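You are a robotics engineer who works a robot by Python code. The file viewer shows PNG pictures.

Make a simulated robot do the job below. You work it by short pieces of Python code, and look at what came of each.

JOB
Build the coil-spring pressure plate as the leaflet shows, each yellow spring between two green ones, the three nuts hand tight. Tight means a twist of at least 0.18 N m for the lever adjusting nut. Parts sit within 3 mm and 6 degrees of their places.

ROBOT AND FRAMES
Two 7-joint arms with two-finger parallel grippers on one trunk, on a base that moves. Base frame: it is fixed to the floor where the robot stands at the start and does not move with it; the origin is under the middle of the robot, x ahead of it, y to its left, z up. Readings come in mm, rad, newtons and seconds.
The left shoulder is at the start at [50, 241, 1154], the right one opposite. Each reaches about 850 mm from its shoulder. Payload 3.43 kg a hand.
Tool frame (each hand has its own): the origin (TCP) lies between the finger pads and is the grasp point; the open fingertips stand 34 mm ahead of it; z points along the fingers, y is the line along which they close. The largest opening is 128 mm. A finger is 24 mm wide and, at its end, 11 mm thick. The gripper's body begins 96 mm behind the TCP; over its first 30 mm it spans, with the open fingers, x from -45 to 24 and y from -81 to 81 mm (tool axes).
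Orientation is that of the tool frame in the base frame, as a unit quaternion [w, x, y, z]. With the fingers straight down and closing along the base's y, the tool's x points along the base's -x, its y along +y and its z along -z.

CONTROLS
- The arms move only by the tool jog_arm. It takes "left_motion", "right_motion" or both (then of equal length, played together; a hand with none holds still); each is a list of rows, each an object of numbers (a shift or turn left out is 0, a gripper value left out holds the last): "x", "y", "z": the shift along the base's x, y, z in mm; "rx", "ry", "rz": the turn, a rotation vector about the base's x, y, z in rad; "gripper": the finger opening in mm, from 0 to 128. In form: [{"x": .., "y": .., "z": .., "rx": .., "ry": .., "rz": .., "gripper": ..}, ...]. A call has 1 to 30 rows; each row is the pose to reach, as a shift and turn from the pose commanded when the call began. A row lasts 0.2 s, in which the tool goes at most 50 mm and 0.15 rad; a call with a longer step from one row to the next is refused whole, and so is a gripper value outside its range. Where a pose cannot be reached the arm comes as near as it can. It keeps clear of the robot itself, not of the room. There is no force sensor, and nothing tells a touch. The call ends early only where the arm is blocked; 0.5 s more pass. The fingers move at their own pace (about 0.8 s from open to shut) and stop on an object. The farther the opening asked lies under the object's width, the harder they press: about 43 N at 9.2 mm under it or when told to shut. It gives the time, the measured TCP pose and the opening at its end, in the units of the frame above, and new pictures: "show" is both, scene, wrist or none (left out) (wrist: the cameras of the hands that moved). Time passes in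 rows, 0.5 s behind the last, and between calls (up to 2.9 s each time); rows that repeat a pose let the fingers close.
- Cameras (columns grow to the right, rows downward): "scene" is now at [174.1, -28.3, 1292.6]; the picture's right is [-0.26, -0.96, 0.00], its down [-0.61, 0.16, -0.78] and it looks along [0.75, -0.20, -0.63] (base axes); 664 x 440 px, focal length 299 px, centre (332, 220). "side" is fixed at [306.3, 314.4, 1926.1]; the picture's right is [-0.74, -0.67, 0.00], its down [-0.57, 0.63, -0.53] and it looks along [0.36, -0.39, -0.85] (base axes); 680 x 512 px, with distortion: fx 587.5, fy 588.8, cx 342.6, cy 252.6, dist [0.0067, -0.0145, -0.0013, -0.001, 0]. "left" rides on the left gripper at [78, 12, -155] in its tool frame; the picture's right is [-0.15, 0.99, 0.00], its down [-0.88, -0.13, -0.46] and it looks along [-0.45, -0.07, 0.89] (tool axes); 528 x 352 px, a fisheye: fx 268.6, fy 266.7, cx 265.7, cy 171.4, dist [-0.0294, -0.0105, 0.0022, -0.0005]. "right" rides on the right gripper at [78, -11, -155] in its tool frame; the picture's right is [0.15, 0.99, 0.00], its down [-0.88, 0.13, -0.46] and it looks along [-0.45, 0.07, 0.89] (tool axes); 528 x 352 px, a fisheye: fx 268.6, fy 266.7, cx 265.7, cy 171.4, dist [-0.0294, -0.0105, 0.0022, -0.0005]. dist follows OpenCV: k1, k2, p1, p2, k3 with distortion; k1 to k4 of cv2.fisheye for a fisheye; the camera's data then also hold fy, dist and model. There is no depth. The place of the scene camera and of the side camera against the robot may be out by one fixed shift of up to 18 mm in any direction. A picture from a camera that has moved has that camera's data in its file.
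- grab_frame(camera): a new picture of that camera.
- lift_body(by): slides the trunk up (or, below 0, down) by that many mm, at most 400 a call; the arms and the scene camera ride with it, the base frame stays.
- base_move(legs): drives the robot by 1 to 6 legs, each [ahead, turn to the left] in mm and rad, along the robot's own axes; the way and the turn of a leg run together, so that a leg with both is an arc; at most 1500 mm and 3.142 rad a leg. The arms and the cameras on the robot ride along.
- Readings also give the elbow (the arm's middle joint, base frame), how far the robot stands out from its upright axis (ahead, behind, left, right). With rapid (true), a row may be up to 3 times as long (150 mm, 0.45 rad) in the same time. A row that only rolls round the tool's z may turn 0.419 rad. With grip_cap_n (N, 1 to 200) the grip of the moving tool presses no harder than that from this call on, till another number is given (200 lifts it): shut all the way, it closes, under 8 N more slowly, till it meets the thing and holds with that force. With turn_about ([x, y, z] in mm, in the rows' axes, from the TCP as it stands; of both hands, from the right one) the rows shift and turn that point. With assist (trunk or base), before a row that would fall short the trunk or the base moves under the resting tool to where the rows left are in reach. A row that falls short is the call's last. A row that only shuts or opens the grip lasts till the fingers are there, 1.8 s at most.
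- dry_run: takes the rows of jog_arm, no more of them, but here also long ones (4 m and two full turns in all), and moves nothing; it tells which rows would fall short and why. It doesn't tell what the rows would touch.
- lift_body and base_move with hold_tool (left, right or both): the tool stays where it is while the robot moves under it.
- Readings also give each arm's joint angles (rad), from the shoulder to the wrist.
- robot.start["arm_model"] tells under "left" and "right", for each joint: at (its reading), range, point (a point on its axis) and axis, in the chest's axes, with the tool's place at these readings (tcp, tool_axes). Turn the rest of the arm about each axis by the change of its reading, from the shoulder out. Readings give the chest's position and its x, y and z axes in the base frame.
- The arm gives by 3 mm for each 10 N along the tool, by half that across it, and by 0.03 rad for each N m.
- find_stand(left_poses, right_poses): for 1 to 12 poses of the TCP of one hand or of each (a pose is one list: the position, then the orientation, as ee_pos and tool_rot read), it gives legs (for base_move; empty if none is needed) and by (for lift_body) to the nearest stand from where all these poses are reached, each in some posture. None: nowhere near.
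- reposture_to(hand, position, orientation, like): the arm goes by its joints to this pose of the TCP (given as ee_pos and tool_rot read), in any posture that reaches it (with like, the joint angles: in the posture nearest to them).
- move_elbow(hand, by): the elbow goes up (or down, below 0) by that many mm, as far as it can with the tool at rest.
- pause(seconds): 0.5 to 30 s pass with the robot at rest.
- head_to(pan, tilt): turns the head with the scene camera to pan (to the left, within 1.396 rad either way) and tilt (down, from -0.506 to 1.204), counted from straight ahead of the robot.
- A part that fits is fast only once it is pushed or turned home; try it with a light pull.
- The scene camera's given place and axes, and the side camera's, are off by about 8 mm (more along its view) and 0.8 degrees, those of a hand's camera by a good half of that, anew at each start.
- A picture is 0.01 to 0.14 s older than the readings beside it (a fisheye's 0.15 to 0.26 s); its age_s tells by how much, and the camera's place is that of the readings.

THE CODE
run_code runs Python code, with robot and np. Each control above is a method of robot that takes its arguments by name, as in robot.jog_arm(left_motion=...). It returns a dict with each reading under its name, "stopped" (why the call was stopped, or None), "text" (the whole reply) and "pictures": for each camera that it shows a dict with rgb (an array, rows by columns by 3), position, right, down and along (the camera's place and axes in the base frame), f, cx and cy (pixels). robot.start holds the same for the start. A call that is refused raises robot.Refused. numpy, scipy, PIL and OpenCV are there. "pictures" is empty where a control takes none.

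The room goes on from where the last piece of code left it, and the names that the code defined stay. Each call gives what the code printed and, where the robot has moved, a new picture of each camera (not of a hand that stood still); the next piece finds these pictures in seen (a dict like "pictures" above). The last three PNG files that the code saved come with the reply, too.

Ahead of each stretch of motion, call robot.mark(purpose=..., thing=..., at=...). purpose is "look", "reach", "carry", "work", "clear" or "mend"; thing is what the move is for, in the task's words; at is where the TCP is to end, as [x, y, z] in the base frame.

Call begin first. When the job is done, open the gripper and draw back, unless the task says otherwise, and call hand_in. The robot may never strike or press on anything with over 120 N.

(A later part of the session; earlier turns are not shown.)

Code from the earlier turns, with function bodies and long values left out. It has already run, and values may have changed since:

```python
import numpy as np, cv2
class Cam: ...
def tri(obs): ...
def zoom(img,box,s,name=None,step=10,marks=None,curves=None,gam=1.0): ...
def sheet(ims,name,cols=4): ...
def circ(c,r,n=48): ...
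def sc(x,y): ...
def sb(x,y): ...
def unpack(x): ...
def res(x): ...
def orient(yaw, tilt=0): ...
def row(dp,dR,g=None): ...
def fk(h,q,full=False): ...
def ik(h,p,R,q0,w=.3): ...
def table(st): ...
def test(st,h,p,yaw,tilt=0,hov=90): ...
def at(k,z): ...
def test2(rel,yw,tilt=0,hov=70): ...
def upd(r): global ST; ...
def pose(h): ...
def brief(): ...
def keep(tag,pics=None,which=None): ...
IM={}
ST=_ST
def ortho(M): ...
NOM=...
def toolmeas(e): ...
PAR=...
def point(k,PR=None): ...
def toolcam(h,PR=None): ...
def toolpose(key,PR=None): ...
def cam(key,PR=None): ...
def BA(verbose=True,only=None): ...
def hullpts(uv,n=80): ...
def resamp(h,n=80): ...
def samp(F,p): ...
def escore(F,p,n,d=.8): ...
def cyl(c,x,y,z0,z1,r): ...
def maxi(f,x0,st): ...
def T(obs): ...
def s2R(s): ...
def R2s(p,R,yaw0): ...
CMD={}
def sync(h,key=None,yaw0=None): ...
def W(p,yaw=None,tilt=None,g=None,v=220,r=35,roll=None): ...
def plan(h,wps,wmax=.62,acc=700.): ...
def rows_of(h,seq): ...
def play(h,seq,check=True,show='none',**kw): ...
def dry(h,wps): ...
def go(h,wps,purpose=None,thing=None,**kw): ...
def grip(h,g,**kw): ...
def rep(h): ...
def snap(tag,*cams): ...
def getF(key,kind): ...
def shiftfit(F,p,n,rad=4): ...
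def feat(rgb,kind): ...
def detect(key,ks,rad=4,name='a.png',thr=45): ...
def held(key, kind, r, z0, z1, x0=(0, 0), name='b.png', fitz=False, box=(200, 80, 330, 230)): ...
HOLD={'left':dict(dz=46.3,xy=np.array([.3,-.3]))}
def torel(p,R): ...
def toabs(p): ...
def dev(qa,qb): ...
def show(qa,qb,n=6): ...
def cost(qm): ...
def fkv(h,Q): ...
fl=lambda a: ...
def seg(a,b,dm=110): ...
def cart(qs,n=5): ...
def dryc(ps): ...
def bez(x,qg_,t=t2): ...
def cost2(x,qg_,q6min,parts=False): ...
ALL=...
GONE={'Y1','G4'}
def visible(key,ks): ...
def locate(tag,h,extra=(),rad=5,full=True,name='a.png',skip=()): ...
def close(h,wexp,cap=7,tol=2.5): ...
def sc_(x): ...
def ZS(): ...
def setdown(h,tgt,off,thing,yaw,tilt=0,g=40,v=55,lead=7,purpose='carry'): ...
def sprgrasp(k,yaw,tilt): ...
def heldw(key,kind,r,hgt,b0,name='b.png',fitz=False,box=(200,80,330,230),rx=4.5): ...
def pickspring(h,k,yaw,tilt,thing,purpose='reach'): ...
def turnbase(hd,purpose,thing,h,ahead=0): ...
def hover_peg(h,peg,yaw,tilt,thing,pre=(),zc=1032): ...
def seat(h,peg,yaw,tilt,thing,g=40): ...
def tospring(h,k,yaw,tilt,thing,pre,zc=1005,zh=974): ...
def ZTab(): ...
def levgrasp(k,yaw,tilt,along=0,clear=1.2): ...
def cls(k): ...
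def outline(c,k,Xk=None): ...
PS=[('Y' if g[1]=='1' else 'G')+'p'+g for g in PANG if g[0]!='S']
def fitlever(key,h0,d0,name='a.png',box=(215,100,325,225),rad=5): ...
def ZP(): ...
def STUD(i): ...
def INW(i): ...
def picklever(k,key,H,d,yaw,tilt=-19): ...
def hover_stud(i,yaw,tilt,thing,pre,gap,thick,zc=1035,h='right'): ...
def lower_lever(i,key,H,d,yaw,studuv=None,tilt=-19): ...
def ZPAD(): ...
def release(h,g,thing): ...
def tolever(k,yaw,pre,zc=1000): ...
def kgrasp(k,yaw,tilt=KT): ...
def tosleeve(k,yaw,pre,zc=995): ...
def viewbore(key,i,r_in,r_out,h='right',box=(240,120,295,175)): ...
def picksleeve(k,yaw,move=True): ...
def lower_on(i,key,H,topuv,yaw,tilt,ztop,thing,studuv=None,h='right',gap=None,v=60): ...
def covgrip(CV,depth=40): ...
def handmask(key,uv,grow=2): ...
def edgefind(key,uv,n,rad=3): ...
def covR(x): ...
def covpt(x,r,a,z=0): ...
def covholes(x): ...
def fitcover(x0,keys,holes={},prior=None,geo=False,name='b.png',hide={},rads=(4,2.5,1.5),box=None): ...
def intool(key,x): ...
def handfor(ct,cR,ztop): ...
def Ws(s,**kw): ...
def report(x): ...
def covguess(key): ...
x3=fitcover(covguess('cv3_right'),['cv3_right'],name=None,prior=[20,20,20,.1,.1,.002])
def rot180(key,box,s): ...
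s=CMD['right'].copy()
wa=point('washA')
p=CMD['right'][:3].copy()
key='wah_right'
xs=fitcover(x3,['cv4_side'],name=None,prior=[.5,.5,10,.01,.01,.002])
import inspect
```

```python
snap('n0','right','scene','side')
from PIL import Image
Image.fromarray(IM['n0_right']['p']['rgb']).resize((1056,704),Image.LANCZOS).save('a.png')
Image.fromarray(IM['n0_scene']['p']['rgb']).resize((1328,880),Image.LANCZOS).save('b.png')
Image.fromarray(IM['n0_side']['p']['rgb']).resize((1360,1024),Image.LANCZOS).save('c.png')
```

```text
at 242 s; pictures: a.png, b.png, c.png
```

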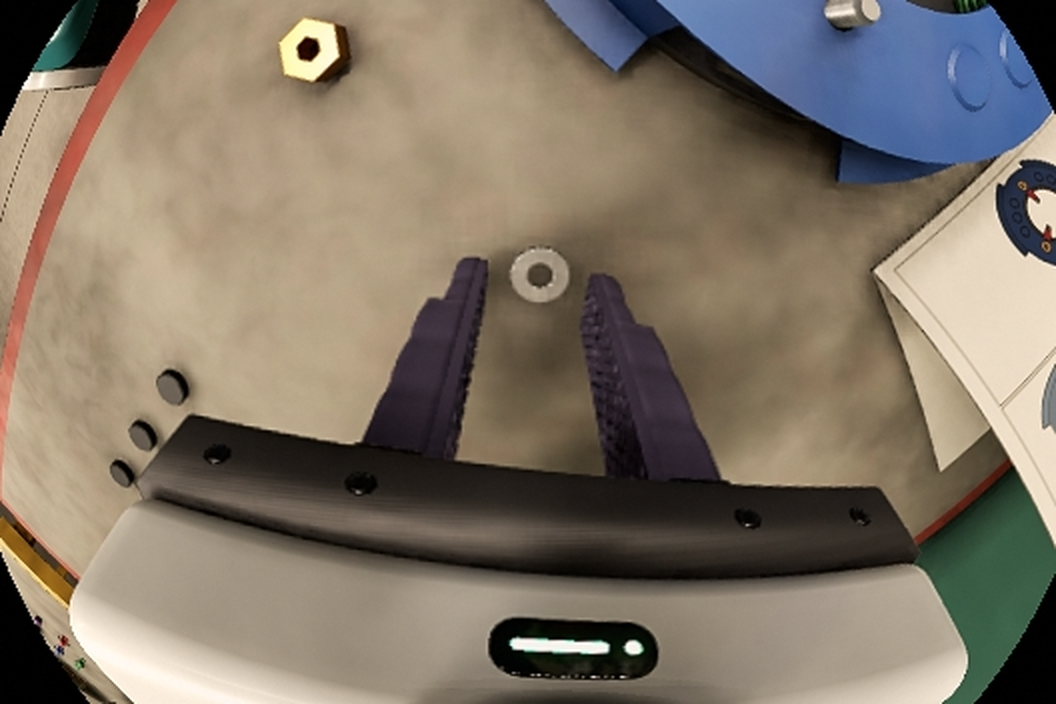

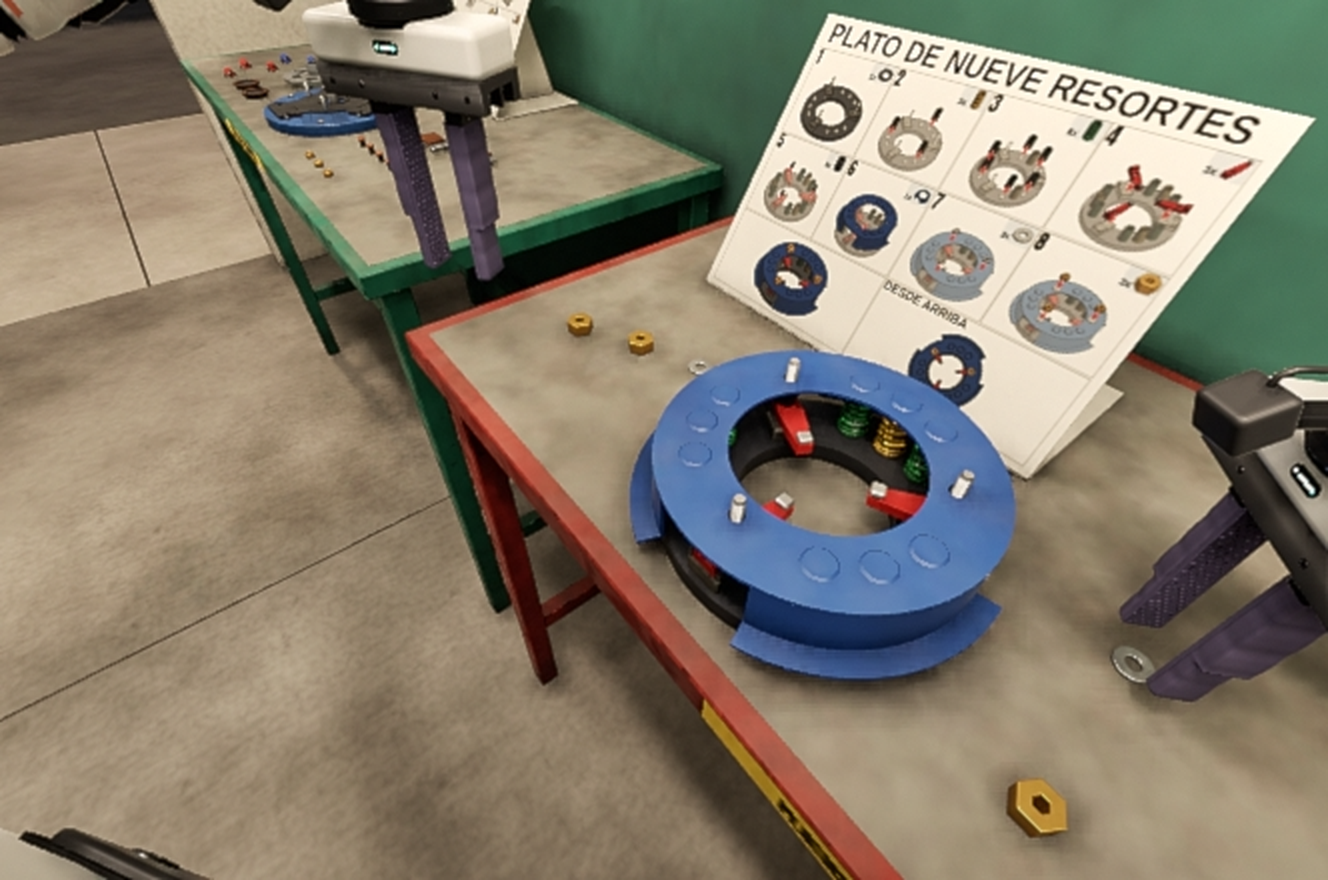

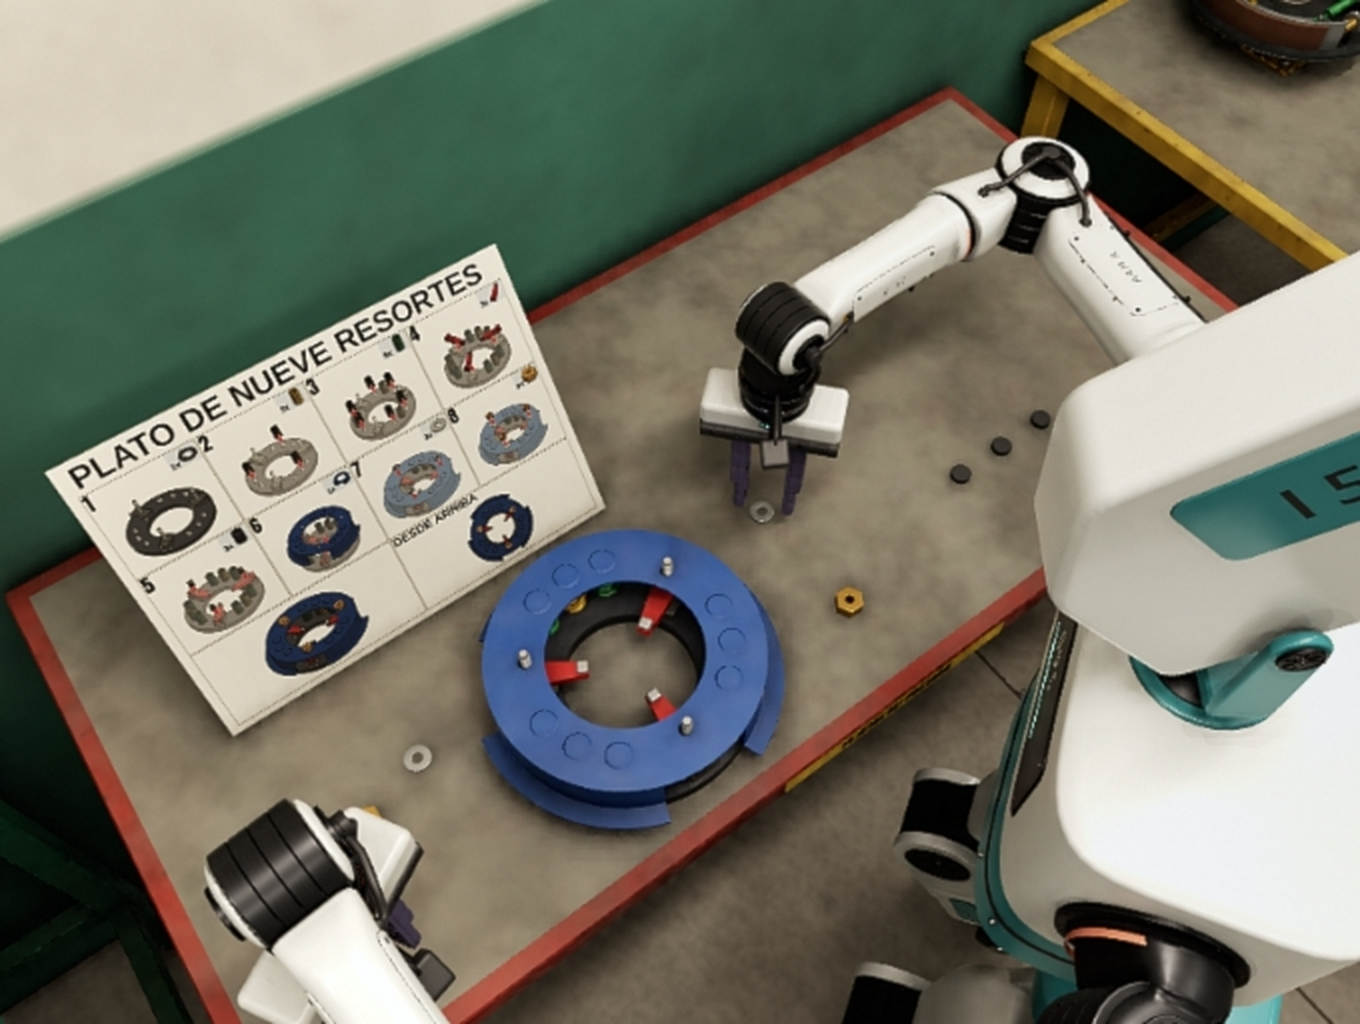

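```python
GONE|=set(PS)
p=point('washA'); print(p,ZTab())
go('right',[W([p[0],p[1],924],-60,0,g=32,v=60,r=3),W([p[0],p[1],ZTab()+34.2-0.8],v=25)],'reach','washer')
key=locate('wag','right',extra=['S1'],full=False)
pt,Rt=toolpose(key); print(pt,pt[2]-34.2-ZTab(), Rt.T@(point('washA')-pt))
zoom(IM[key]['p']['rgb'],(225,95,315,165),10,'b.png',gam=.8,step=5)
snap('wag','scene'); c=cam('wag_scene'); u,v=c.proj(point('washA')); zoom(IM['wag_scene']['p']['rgb'],(int(u)-35,int(v)-35,int(u)+35,int(v)+35),10,'c.png',step=0)
```

```text
[ 685.56 -224.25  880.35] 878.9495151020375
right cmd [ 685.56 -224.25  912.35  -60.      0.      0.  ] read-cmd [ 0.94  0.85  1.25 -0.16  0.06 -0.1 ] w 31.9 q [ 1.55  0.85 -1.54  1.92 -1.58  1.59 -0.67] elbow [ 624. -514. 1143.] chest z 1150.4 t 243.3
wag_right {'disk3': ([-1.0, -0.0], 64), 'nut1': ([-1.1, -1.1], 110), 'washA': ([-0.5, -0.1], 63)}
seen-cmd [ 0.82  0.58  0.21 -0.1  -0.   -0.03] bad {}
[ 686.38 -223.67  912.56] -0.5934109422636311 [-0.09 -0.98 32.21]
at 243 s; pictures: scene, right, side, a.png, b.png, c.png
```

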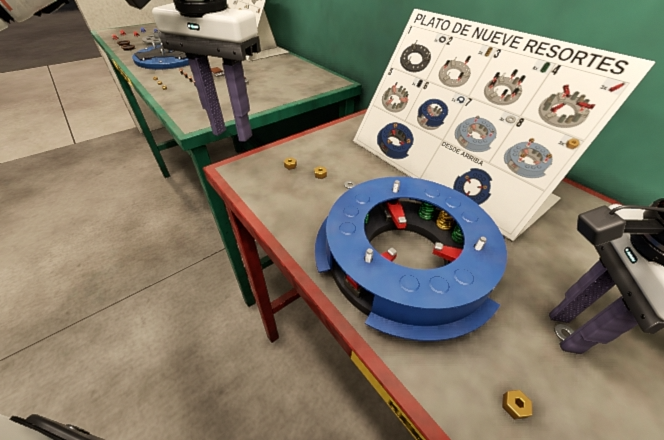

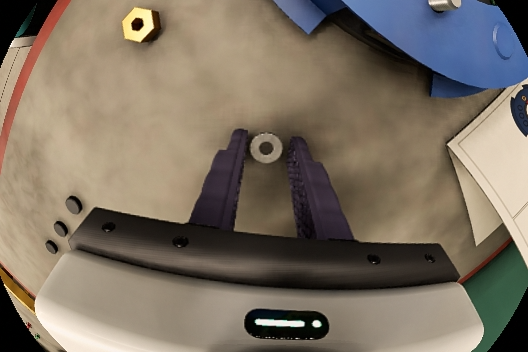

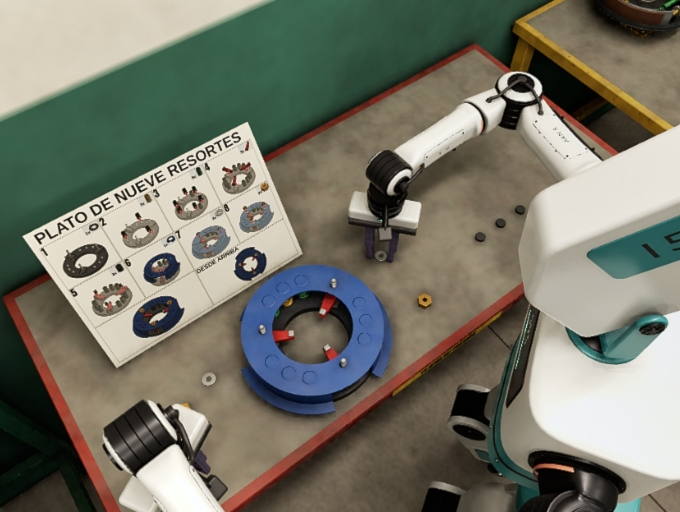

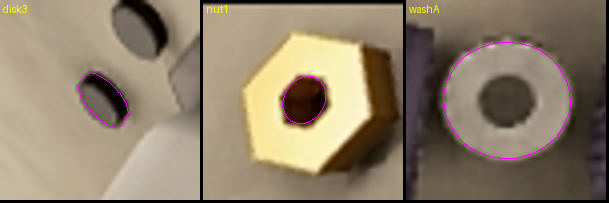

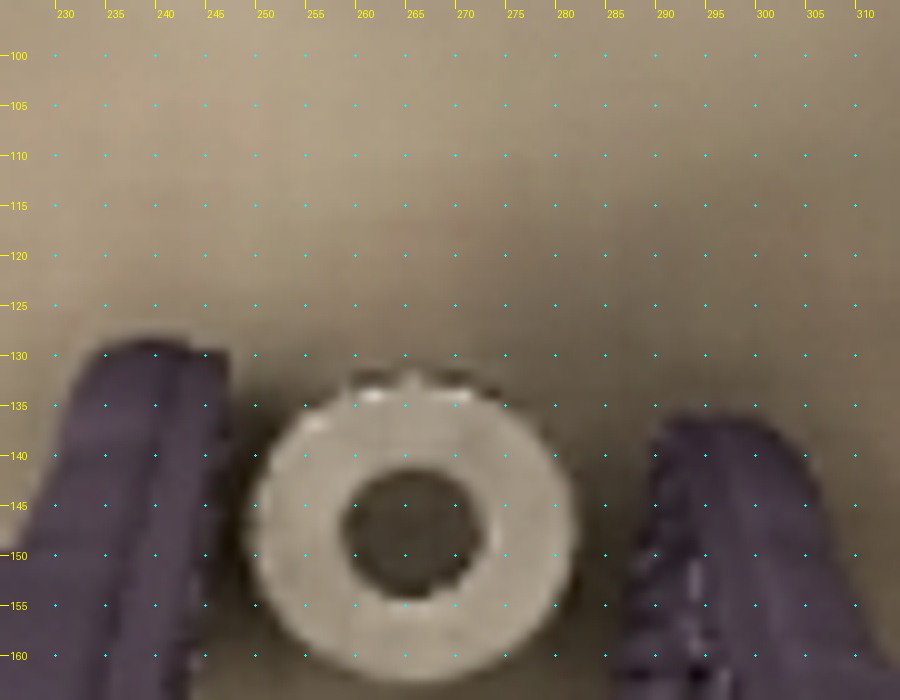

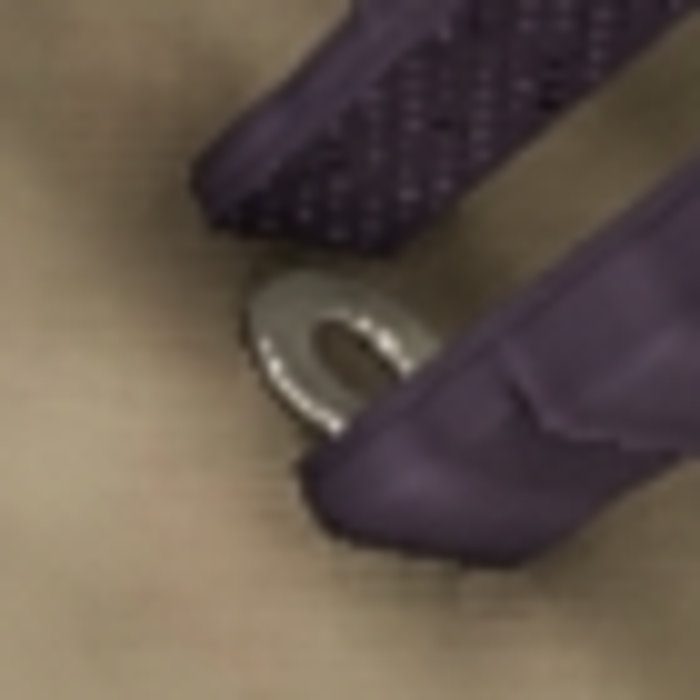

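```python
grip('right',0,grip_cap_n=14)
rep('right')
snap('wag2','right','scene')
zoom(IM['wag2_right']['p']['rgb'],(225,110,315,180),10,'b.png',gam=.8,step=5)
c=cam('wag_scene'); u,v=c.proj(point('washA')); zoom(IM['wag2_scene']['p']['rgb'],(int(u)-35,int(v)-35,int(u)+35,int(v)+35),10,'c.png',step=0)
```

```text
right width 24.0 None
right cmd [ 686.38 -223.67  912.56  -60.1    -0.     -0.03] read-cmd [0.02 0.37 1.04 0.1  0.   0.03] w 24.0 q [ 1.55  0.85 -1.54  1.92 -1.58  1.58 -0.67] elbow [ 624. -514. 1143.] chest z 1150.4 t 244.5
at 245 s; pictures: scene, right, side, b.png, c.png
```

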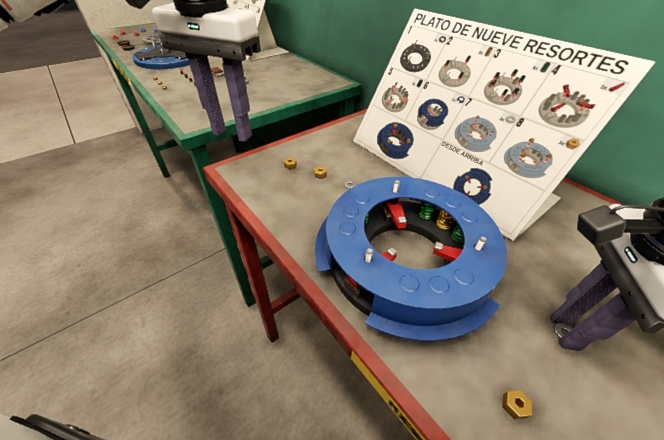

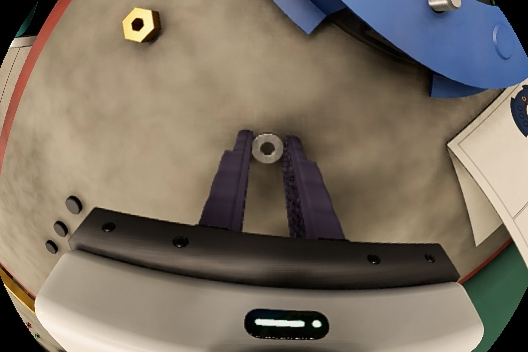

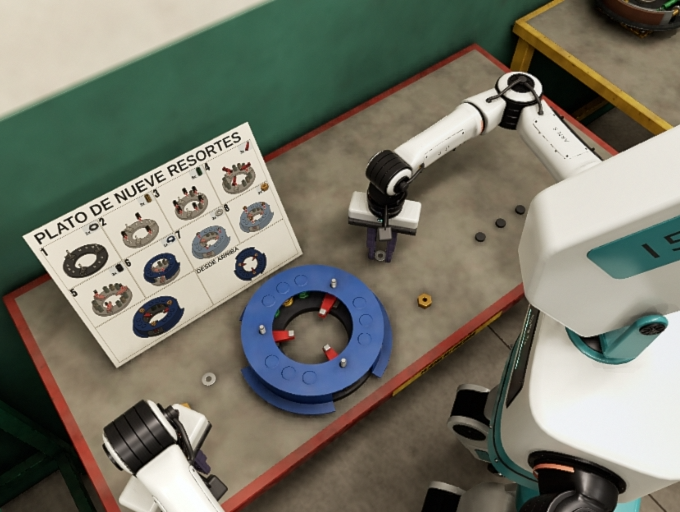

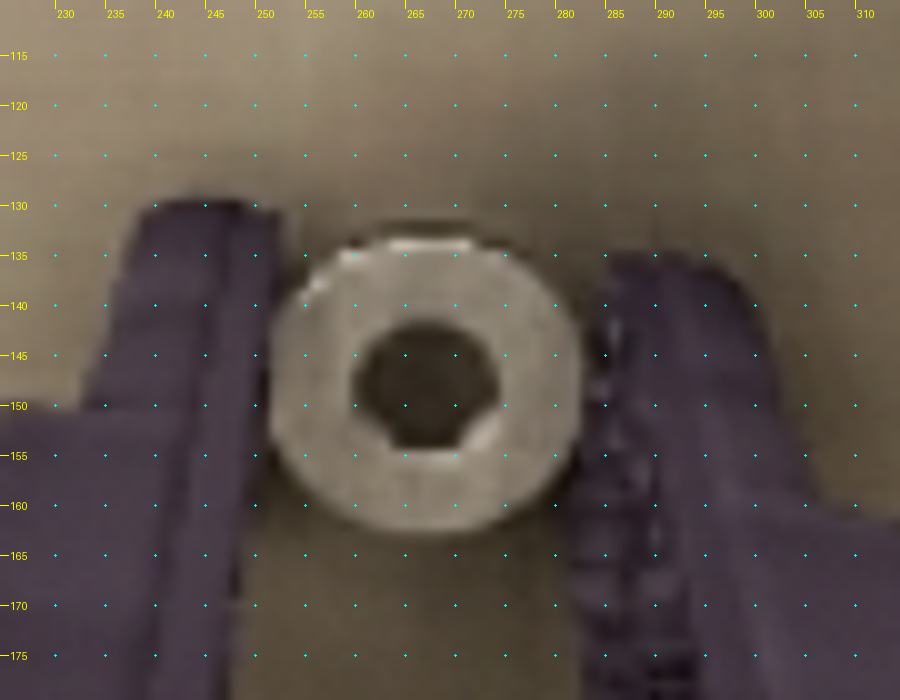

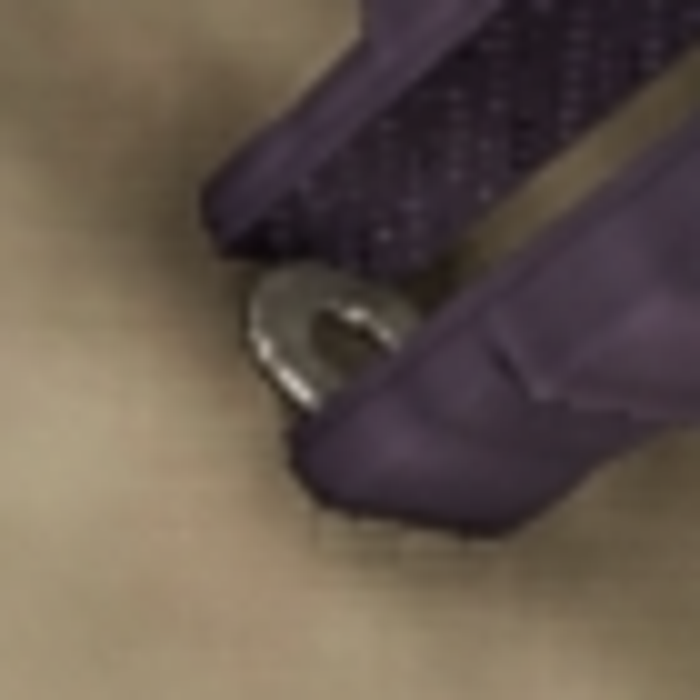

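```python
def wfit(key,h,z=32.2,ro=12.2,ri=5.2,name='b.png',box=(240,120,295,175),marks=None):
    tc=toolcam(h); g=cv2.cvtColor(IM[key]['p']['rgb'],cv2.COLOR_RGB2GRAY).astype(np.float32)
    from scipy.ndimage import map_coordinates, gaussian_filter
    g=gaussian_filter(g,.5); a=np.linspace(0,2*np.pi,48,endpoint=False); best=None
    def ring(x,y,r): 
        uv=tc.proj(np.c_[x+r*np.cos(a),y+r*np.sin(a),np.full(48,z)]); return map_coordinates(g,[uv[:,1],uv[:,0]],order=1)
    for x in np.arange(-3,3.01,.1):
        for y in np.arange(-2,2.01,.1):
            s=np.abs(ring(x,y,ri+.5)-ring(x,y,ri-.5)).clip(0,50).mean()+np.abs(ring(x,y,ro-.5)-ring(x,y,ro+.5)).clip(0,50).mean()
            if best is None or s>best[0]: best=(s,x,y)
    s,x,y=best; b=np.linspace(0,2*np.pi,49)
    cv=[tc.proj(np.c_[x+r*np.cos(b),y+r*np.sin(b),np.full(49,z)]) for r in(ri,ro)]
    if name: zoom(IM[key]['p']['rgb'],box,16,name,gam=.7,step=5,curves=cv,marks=marks)
    print('washer in tool',x,y,s); return np.array([x,y,z])
off=wfit('wag2_right','right',name='c.png'); HOLD['right']=dict(off=off); GONE.add('washA')
s=CMD['right']; S=STUD(1); ph=S+[0,0,4+2]-orient(-60,0)@off
go('right',[W([s[0],s[1],s[2]+8],v=50,r=4),W([s[0],s[1]+10,985],-60,0,v=180,r=40),W([ph[0],ph[1]-12,ph[2]+16],r=15,v=180),W(ph,v=70)],'carry','washer')
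key=locate('w1h','right',extra=['S0','S1','S2'],skip=['S1'],full=False)
H=viewbore(key,1,5.2,12.2)
```

```text
washer in tool -0.2999999999999976 0.10000000000000187 79.24341
right cmd [ 684.73  -80.2  1004.07  -60.      0.      0.  ] read-cmd [ 0.57  2.3   1.43 -0.    0.14  0.21] w 24.0 q [ 1.73  0.37 -1.49  1.51 -1.44  1.72 -0.58] elbow [ 646. -373. 1193.] chest z 1145.6 t 246.6
w1h_right {'nut1': ([0.2, -0.0], 132), 'S2': ([1.3, -0.3], 49)}
seen-cmd [-0.38 -0.11  0.41 -0.08  0.13  0.21] bad {}
top-stud [-0.24 -0.12  6.42] stud px [267.39 145.2 ] top px [267.12 148.19]
at 247 s; pictures: scene, right, side, c.png, a.png, b.png
```

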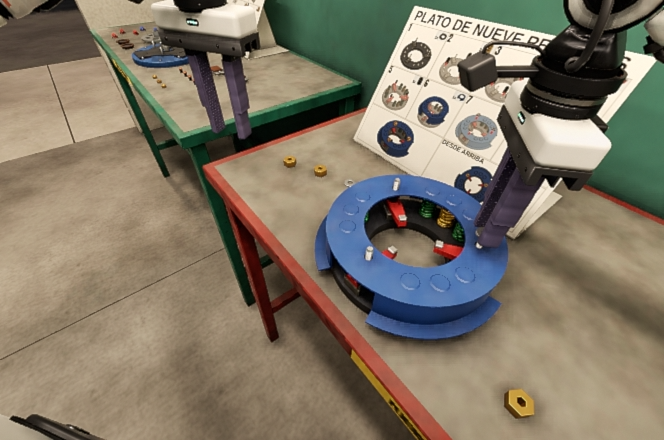

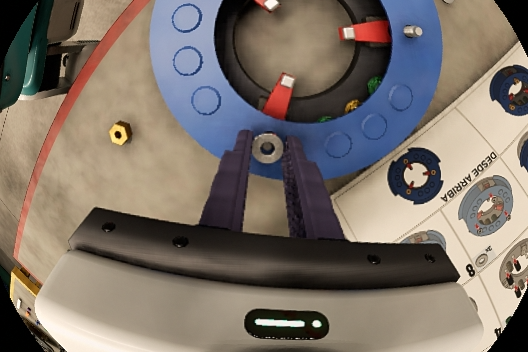

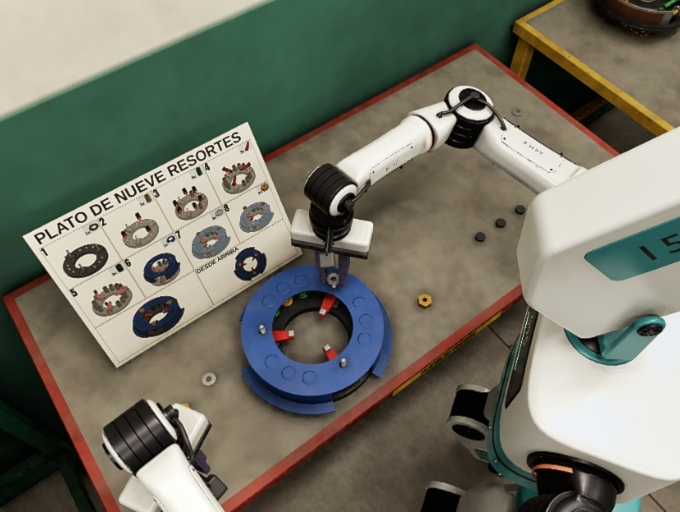

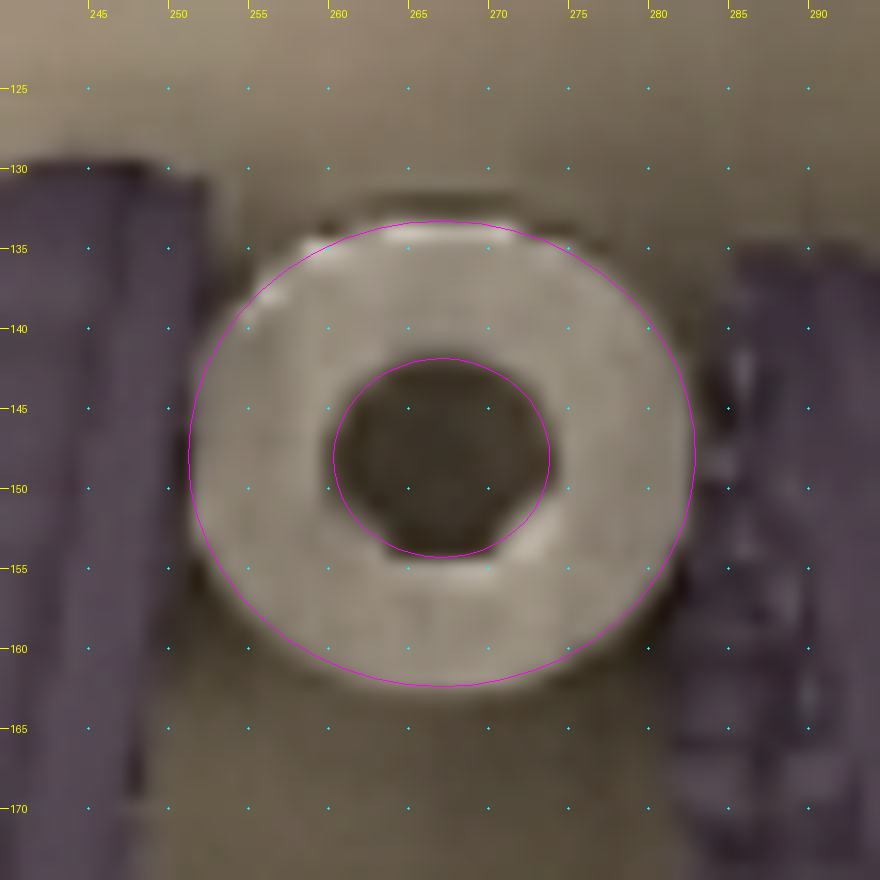

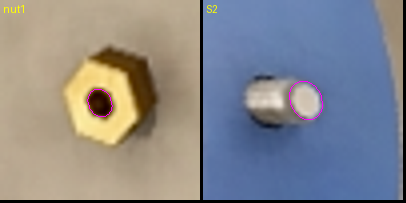

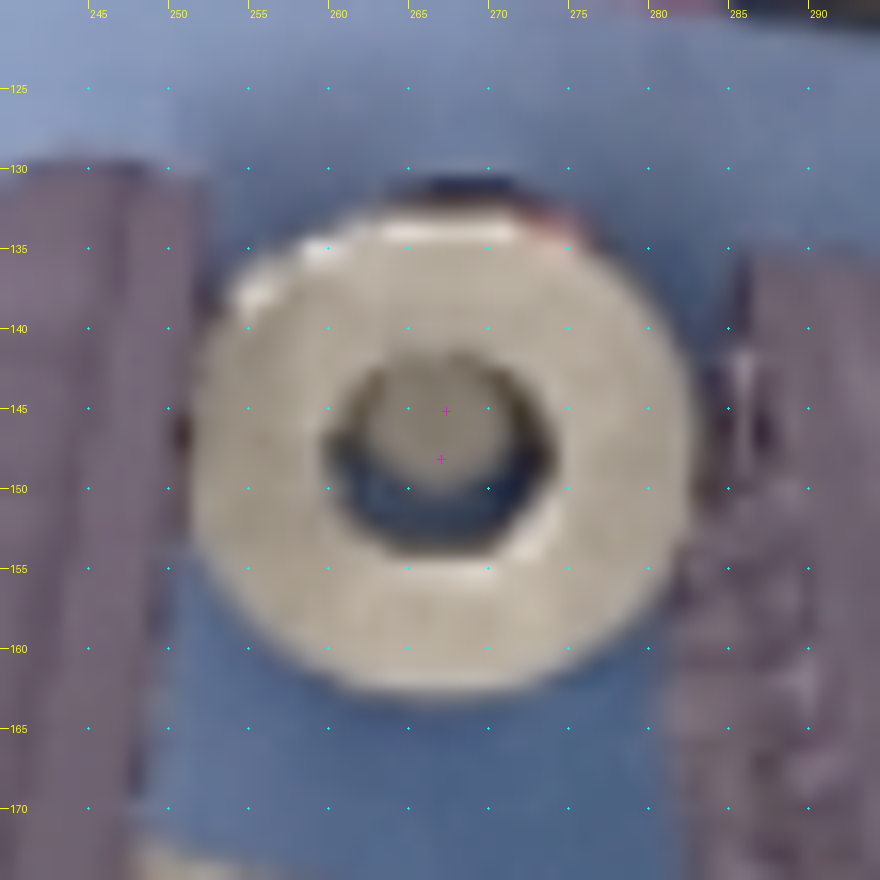

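```python
def lower_w(i,key,h,studuv,ztop,thing,yaw,v=45):
    c=cam(key); S_=c.onz(studuv,STUD(i)[2]); off=HOLD[h]['off']; pt,Rt=toolpose(key); H=pt+Rt@off; s=CMD[h]
    print('stud seen',S_,'shift',(S_-H)[:2]); p=np.array([S_[0],S_[1],ztop])-orient(yaw,0)@off
    go(h,[W([p[0],p[1],s[2]-3],yaw,0,v=20,r=1),W([p[0],p[1],s[2]-8],v=25,r=1),W(p,v=v)],'carry',thing)
    k=locate('lo%d_%d'%(i,len(IM)),h,extra=['S0','S1','S2'],skip=['S%d'%i],name=None,full=False); pt,Rt=toolpose(k)
    print('top by hand - place',pt+Rt@off-[S_[0],S_[1],ztop])
    zoom(IM[k]['p']['rgb'],(235,115,300,180),12,'c.png',gam=.7,step=0); return k
k=lower_w(1,key,'right',(266.9,145.4),951.3,'washer',-60)
snap('w1l','scene'); c=cam('w1l_scene'); u,v=c.proj(STUD(1)); zoom(IM['w1l_scene']['p']['rgb'],(int(u)-35,int(v)-35,int(u)+35,int(v)+35),10,'b.png',step=0)
```

```text
stud seen [684.77 -80.78 965.87] shift [ 0.04 -0.26]
right cmd [684.53 -80.57 983.5  -60.     0.     0.  ] read-cmd [-0.23  1.57 -0.9  -0.    0.04  0.16] w 24.0 q [ 1.69  0.38 -1.51  1.53 -1.46  1.68 -0.57] elbow [ 651. -376. 1185.] chest z 1145.6 t 247.6
lo1_94_right {'nut1': ([1.4, -0.6], 133), '!S2': ([-2.4, -0.1], 39)}
seen-cmd [-0.78 -0.18  0.07  0.02  0.08  0.07] bad {}
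top by hand - place [-0.72 -0.2   0.07]
at 248 s; pictures: scene, right, side, c.png, b.png
```

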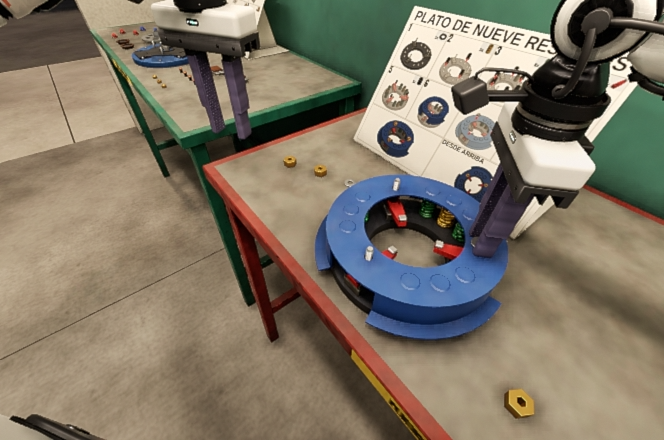

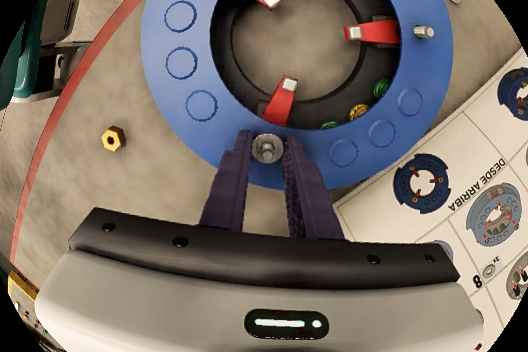

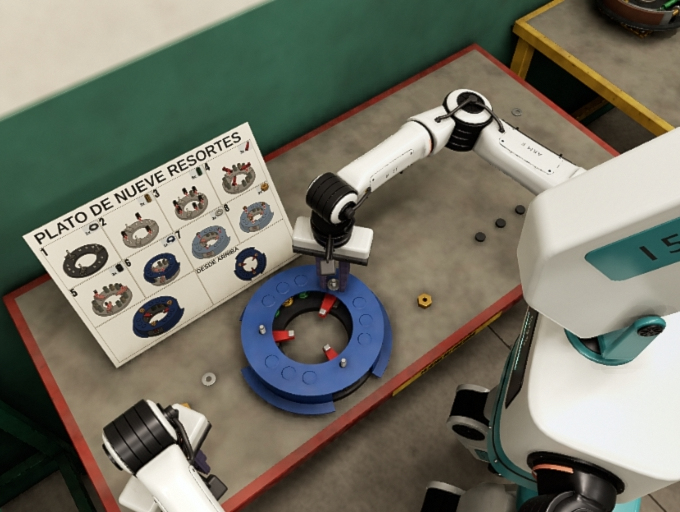

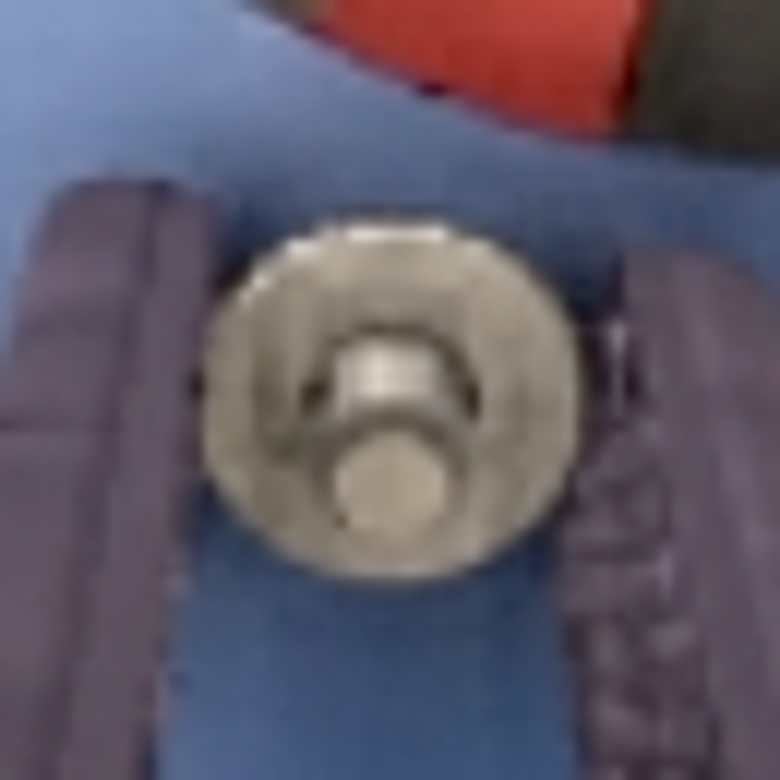

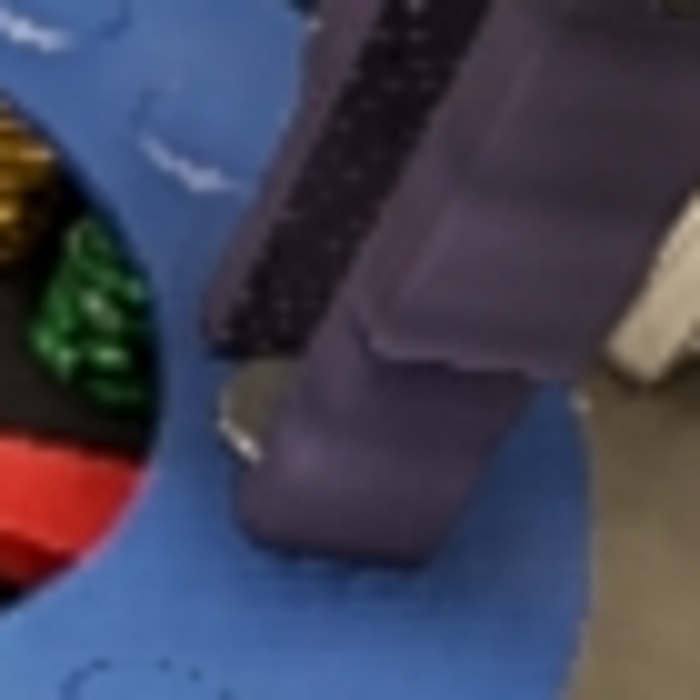

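```python
release('right',38,'washer')
snap('w1r','right'); wfit('w1r_right','right',z=33,name='c.png')
s=CMD['right']; p=point('washB'); print(p)
go('right',[W([s[0],s[1],1022],v=140,r=18),W([s[0]+3,s[1]-110,1022],r=50),W([p[0],p[1]+50,975],-60,0,r=40),W([p[0],p[1],935],v=130)],'reach','washer')
key=locate('wbh','right',extra=[],full=True,rad=7)
print(point('washB'))
```

```text
right width 37.8 None
washer in tool -0.09999999999999742 0.40000000000000213 65.94094
[ 705.9  -767.15  880.35]
right cmd [ 705.9  -767.15  935.    -60.      0.      0.  ] read-cmd [-0.2  -0.45 -2.7  -0.   -0.16  0.04] w 37.8 q [ 1.54  1.75 -1.47  1.19 -1.59  1.64 -2.29] elbow [ 417. -691. 1148.] chest z 1145.3 t 252.5
wbh_right {'!washB': ([-0.7, -0.0], 41)}
seen-cmd [-0.27 -0.5  -2.34 -0.03 -0.14  0.09] bad {}
[ 705.91 -767.15  880.25]
at 252 s; pictures: scene, right, side, c.png, a.png
```

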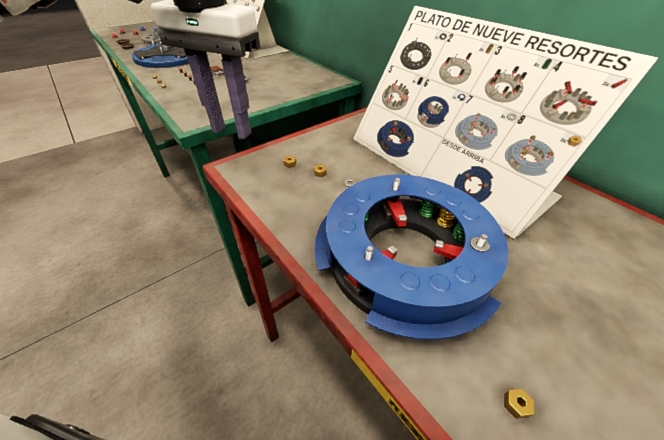

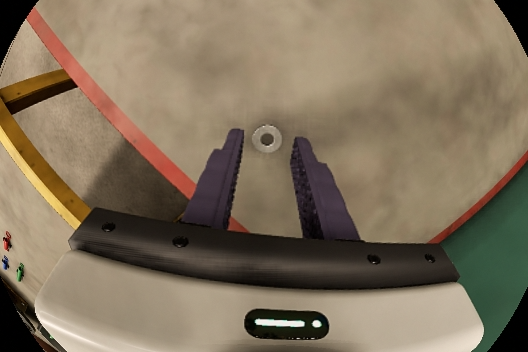

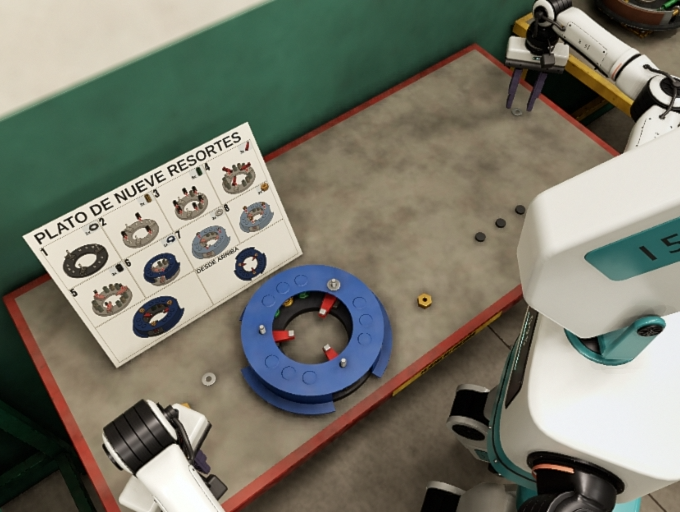

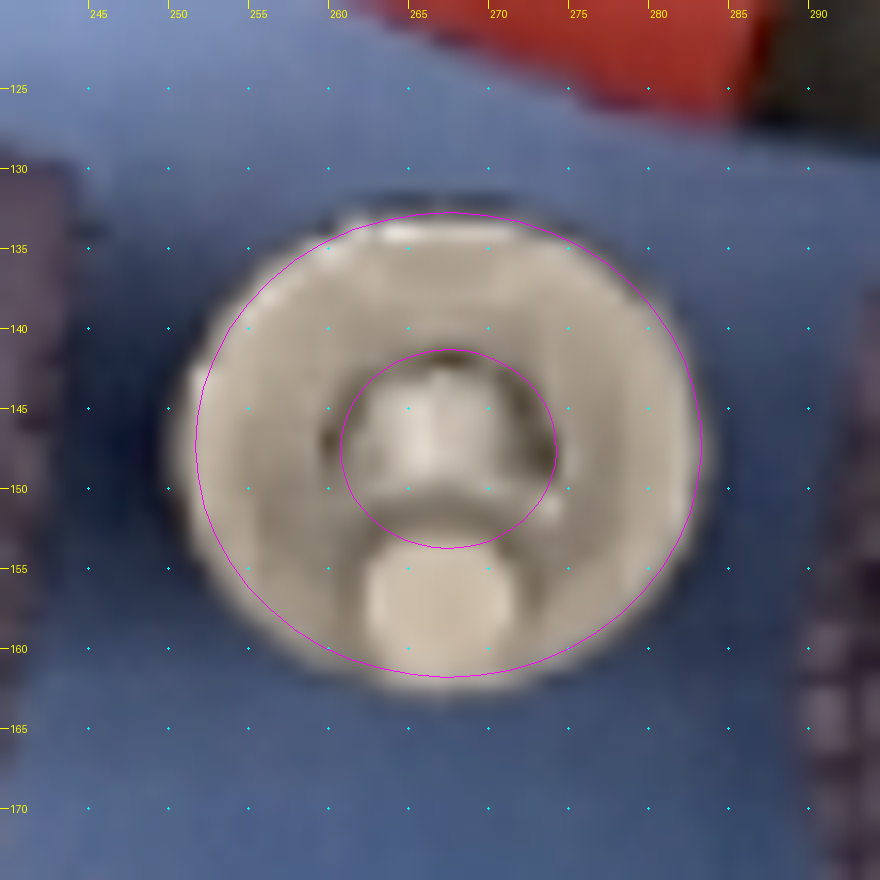

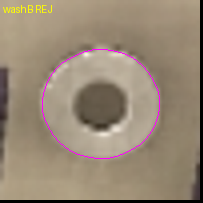

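```python
from scipy.ndimage import map_coordinates, gaussian_filter
from scipy.optimize import minimize
def wfit3(key,h,x0,ro=12.35,ri=5.3,name='b.png',fixz=False):
    tc=toolcam(h); g=gaussian_filter(cv2.cvtColor(IM[key]['p']['rgb'],cv2.COLOR_RGB2GRAY).astype(np.float32),.5); a=np.linspace(0,2*np.pi,72,endpoint=False)
    def ring(x,y,z,r): 
        uv=tc.proj(np.c_[x+r*np.cos(a),y+r*np.sin(a),np.full(72,z)]); return map_coordinates(g,[uv[:,1],uv[:,0]],order=3)
    def f(v):
        x,y=v[:2]; z=x0[2] if fixz else v[2]
        return -((ring(x,y,z,ri+.5)-ring(x,y,z,ri-.5)).clip(-20,50).mean()+(ring(x,y,z,ro-.5)-ring(x,y,z,ro+.5)).clip(-20,50).mean())
    best=min([(f(np.r_[x0[0]+dx,x0[1]+dy,x0[2]]),dx,dy) for dx in np.arange(-4,4.1,.5) for dy in np.arange(-4,4.1,.5)])
    v0=np.r_[x0[0]+best[1],x0[1]+best[2],x0[2]]
    r=minimize(f,v0,method='Nelder-Mead',options=dict(initial_simplex=np.vstack([v0,v0+[.4,0,0],v0+[0,.4,0],v0+[-1.2,.15,3]]))); x,y,z=r.x
    if fixz: z=x0[2]
    b=np.linspace(0,2*np.pi,49); cv=[tc.proj(np.c_[x+q*np.cos(b),y+q*np.sin(b),np.full(49,z)]) for q in(ri,ro)]; m=cv[0].mean(0).round().astype(int)
    if name: zoom(IM[key]['p']['rgb'],(m[0]-27,m[1]-27,m[0]+27,m[1]+27),14,name,gam=.8,step=5,curves=cv)
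    print(key,'washer in tool',x,y,z,-r.fun); return np.array([x,y,z])
wfit3('wag_right','right',[0,-1,32.2],name=None); wfit3('wag_right','right',[0,-1,32.2],name=None,fixz=True); wfit3('wah_right','right',[0,0,55],name=None)
pt,Rt=toolpose(key); x0=Rt.T@(point('washB')-pt); print(x0)
wfit3(key,'right',x0); w=wfit3(key,'right',x0,fixz=True,name=None); print(pt+Rt@w, pt, pose('right')[0])
```

```text
wag_right washer in tool 0.455443319972448 -1.0420690873854823 30.49663683479341 96.34983825683594
wag_right washer in tool -0.20966166188089125 -0.9366061859519839 32.2 96.01103210449219
wah_right washer in tool 1.123376950883731 1.9785459645875423 53.97528277972468 90.346923828125
[ 0.17  0.42 52.42]
wbh_right washer in tool 0.5787605400946683 -0.3997265179462543 50.67882632552369 75.3894271850586
wbh_right washer in tool -0.017254881889149157 -0.2981588790637403 52.41806245869585 74.93855285644531
[ 705.38 -767.67  880.25] [ 705.62 -767.66  932.66] [ 705.7 -767.6  932.3]
at 252 s; pictures: b.png
```

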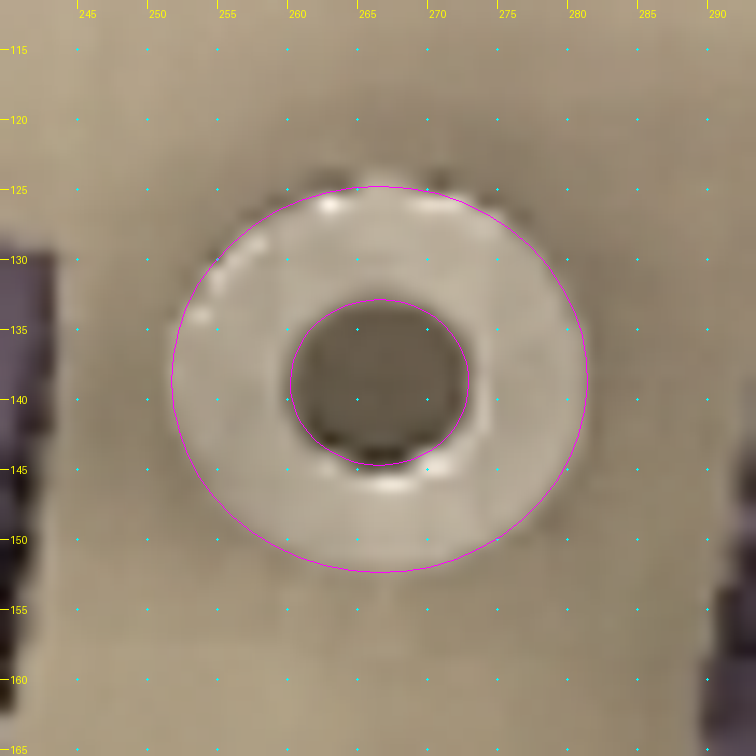

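```python
p=pt+Rt@w
go('right',[W([p[0],p[1],923],-60,0,g=32,v=60,r=3),W([p[0],p[1],911.3],v=25)],'reach','washer')
snap('wbg','right'); w=wfit3('wbg_right','right',[0,0,32.2],name='a.png')
if abs(w[2]-30.5)<1.2 and abs(w[0]-.5)<2.5 and abs(w[1])<2.5:
    close('right',24,cap=14); rep('right'); snap('wbg2','right'); w=wfit3('wbg2_right','right',[0,0,32.2],name='b.png',fixz=True)
```

```text
right cmd [ 705.38 -767.67  911.3   -60.      0.      0.  ] read-cmd [ 1.82  0.97  3.    0.1   0.13 -0.45] w 32.2 q [ 1.61  1.75 -1.58  1.2  -1.59  1.59 -2.29] elbow [ 418. -688. 1144.] chest z 1145.9 t 253.3
wbg_right washer in tool 1.41277232856064 -1.4219052765263744 30.3833936970626 77.97917175292969
right width 24.2 None
right cmd [ 705.38 -767.67  911.3   -60.      0.      0.  ] read-cmd [1.52 0.97 2.8  0.1  0.04 0.16] w 24.2 q [ 1.61  1.75 -1.58  1.2  -1.58  1.59 -2.29] elbow [ 414. -690. 1141.] chest z 1145.8 t 254.3
wbg2_right washer in tool 0.36082665175046247 -0.020175171108750514 32.2 76.65342712402344
at 254 s; pictures: scene, right, side, a.png, b.png
```

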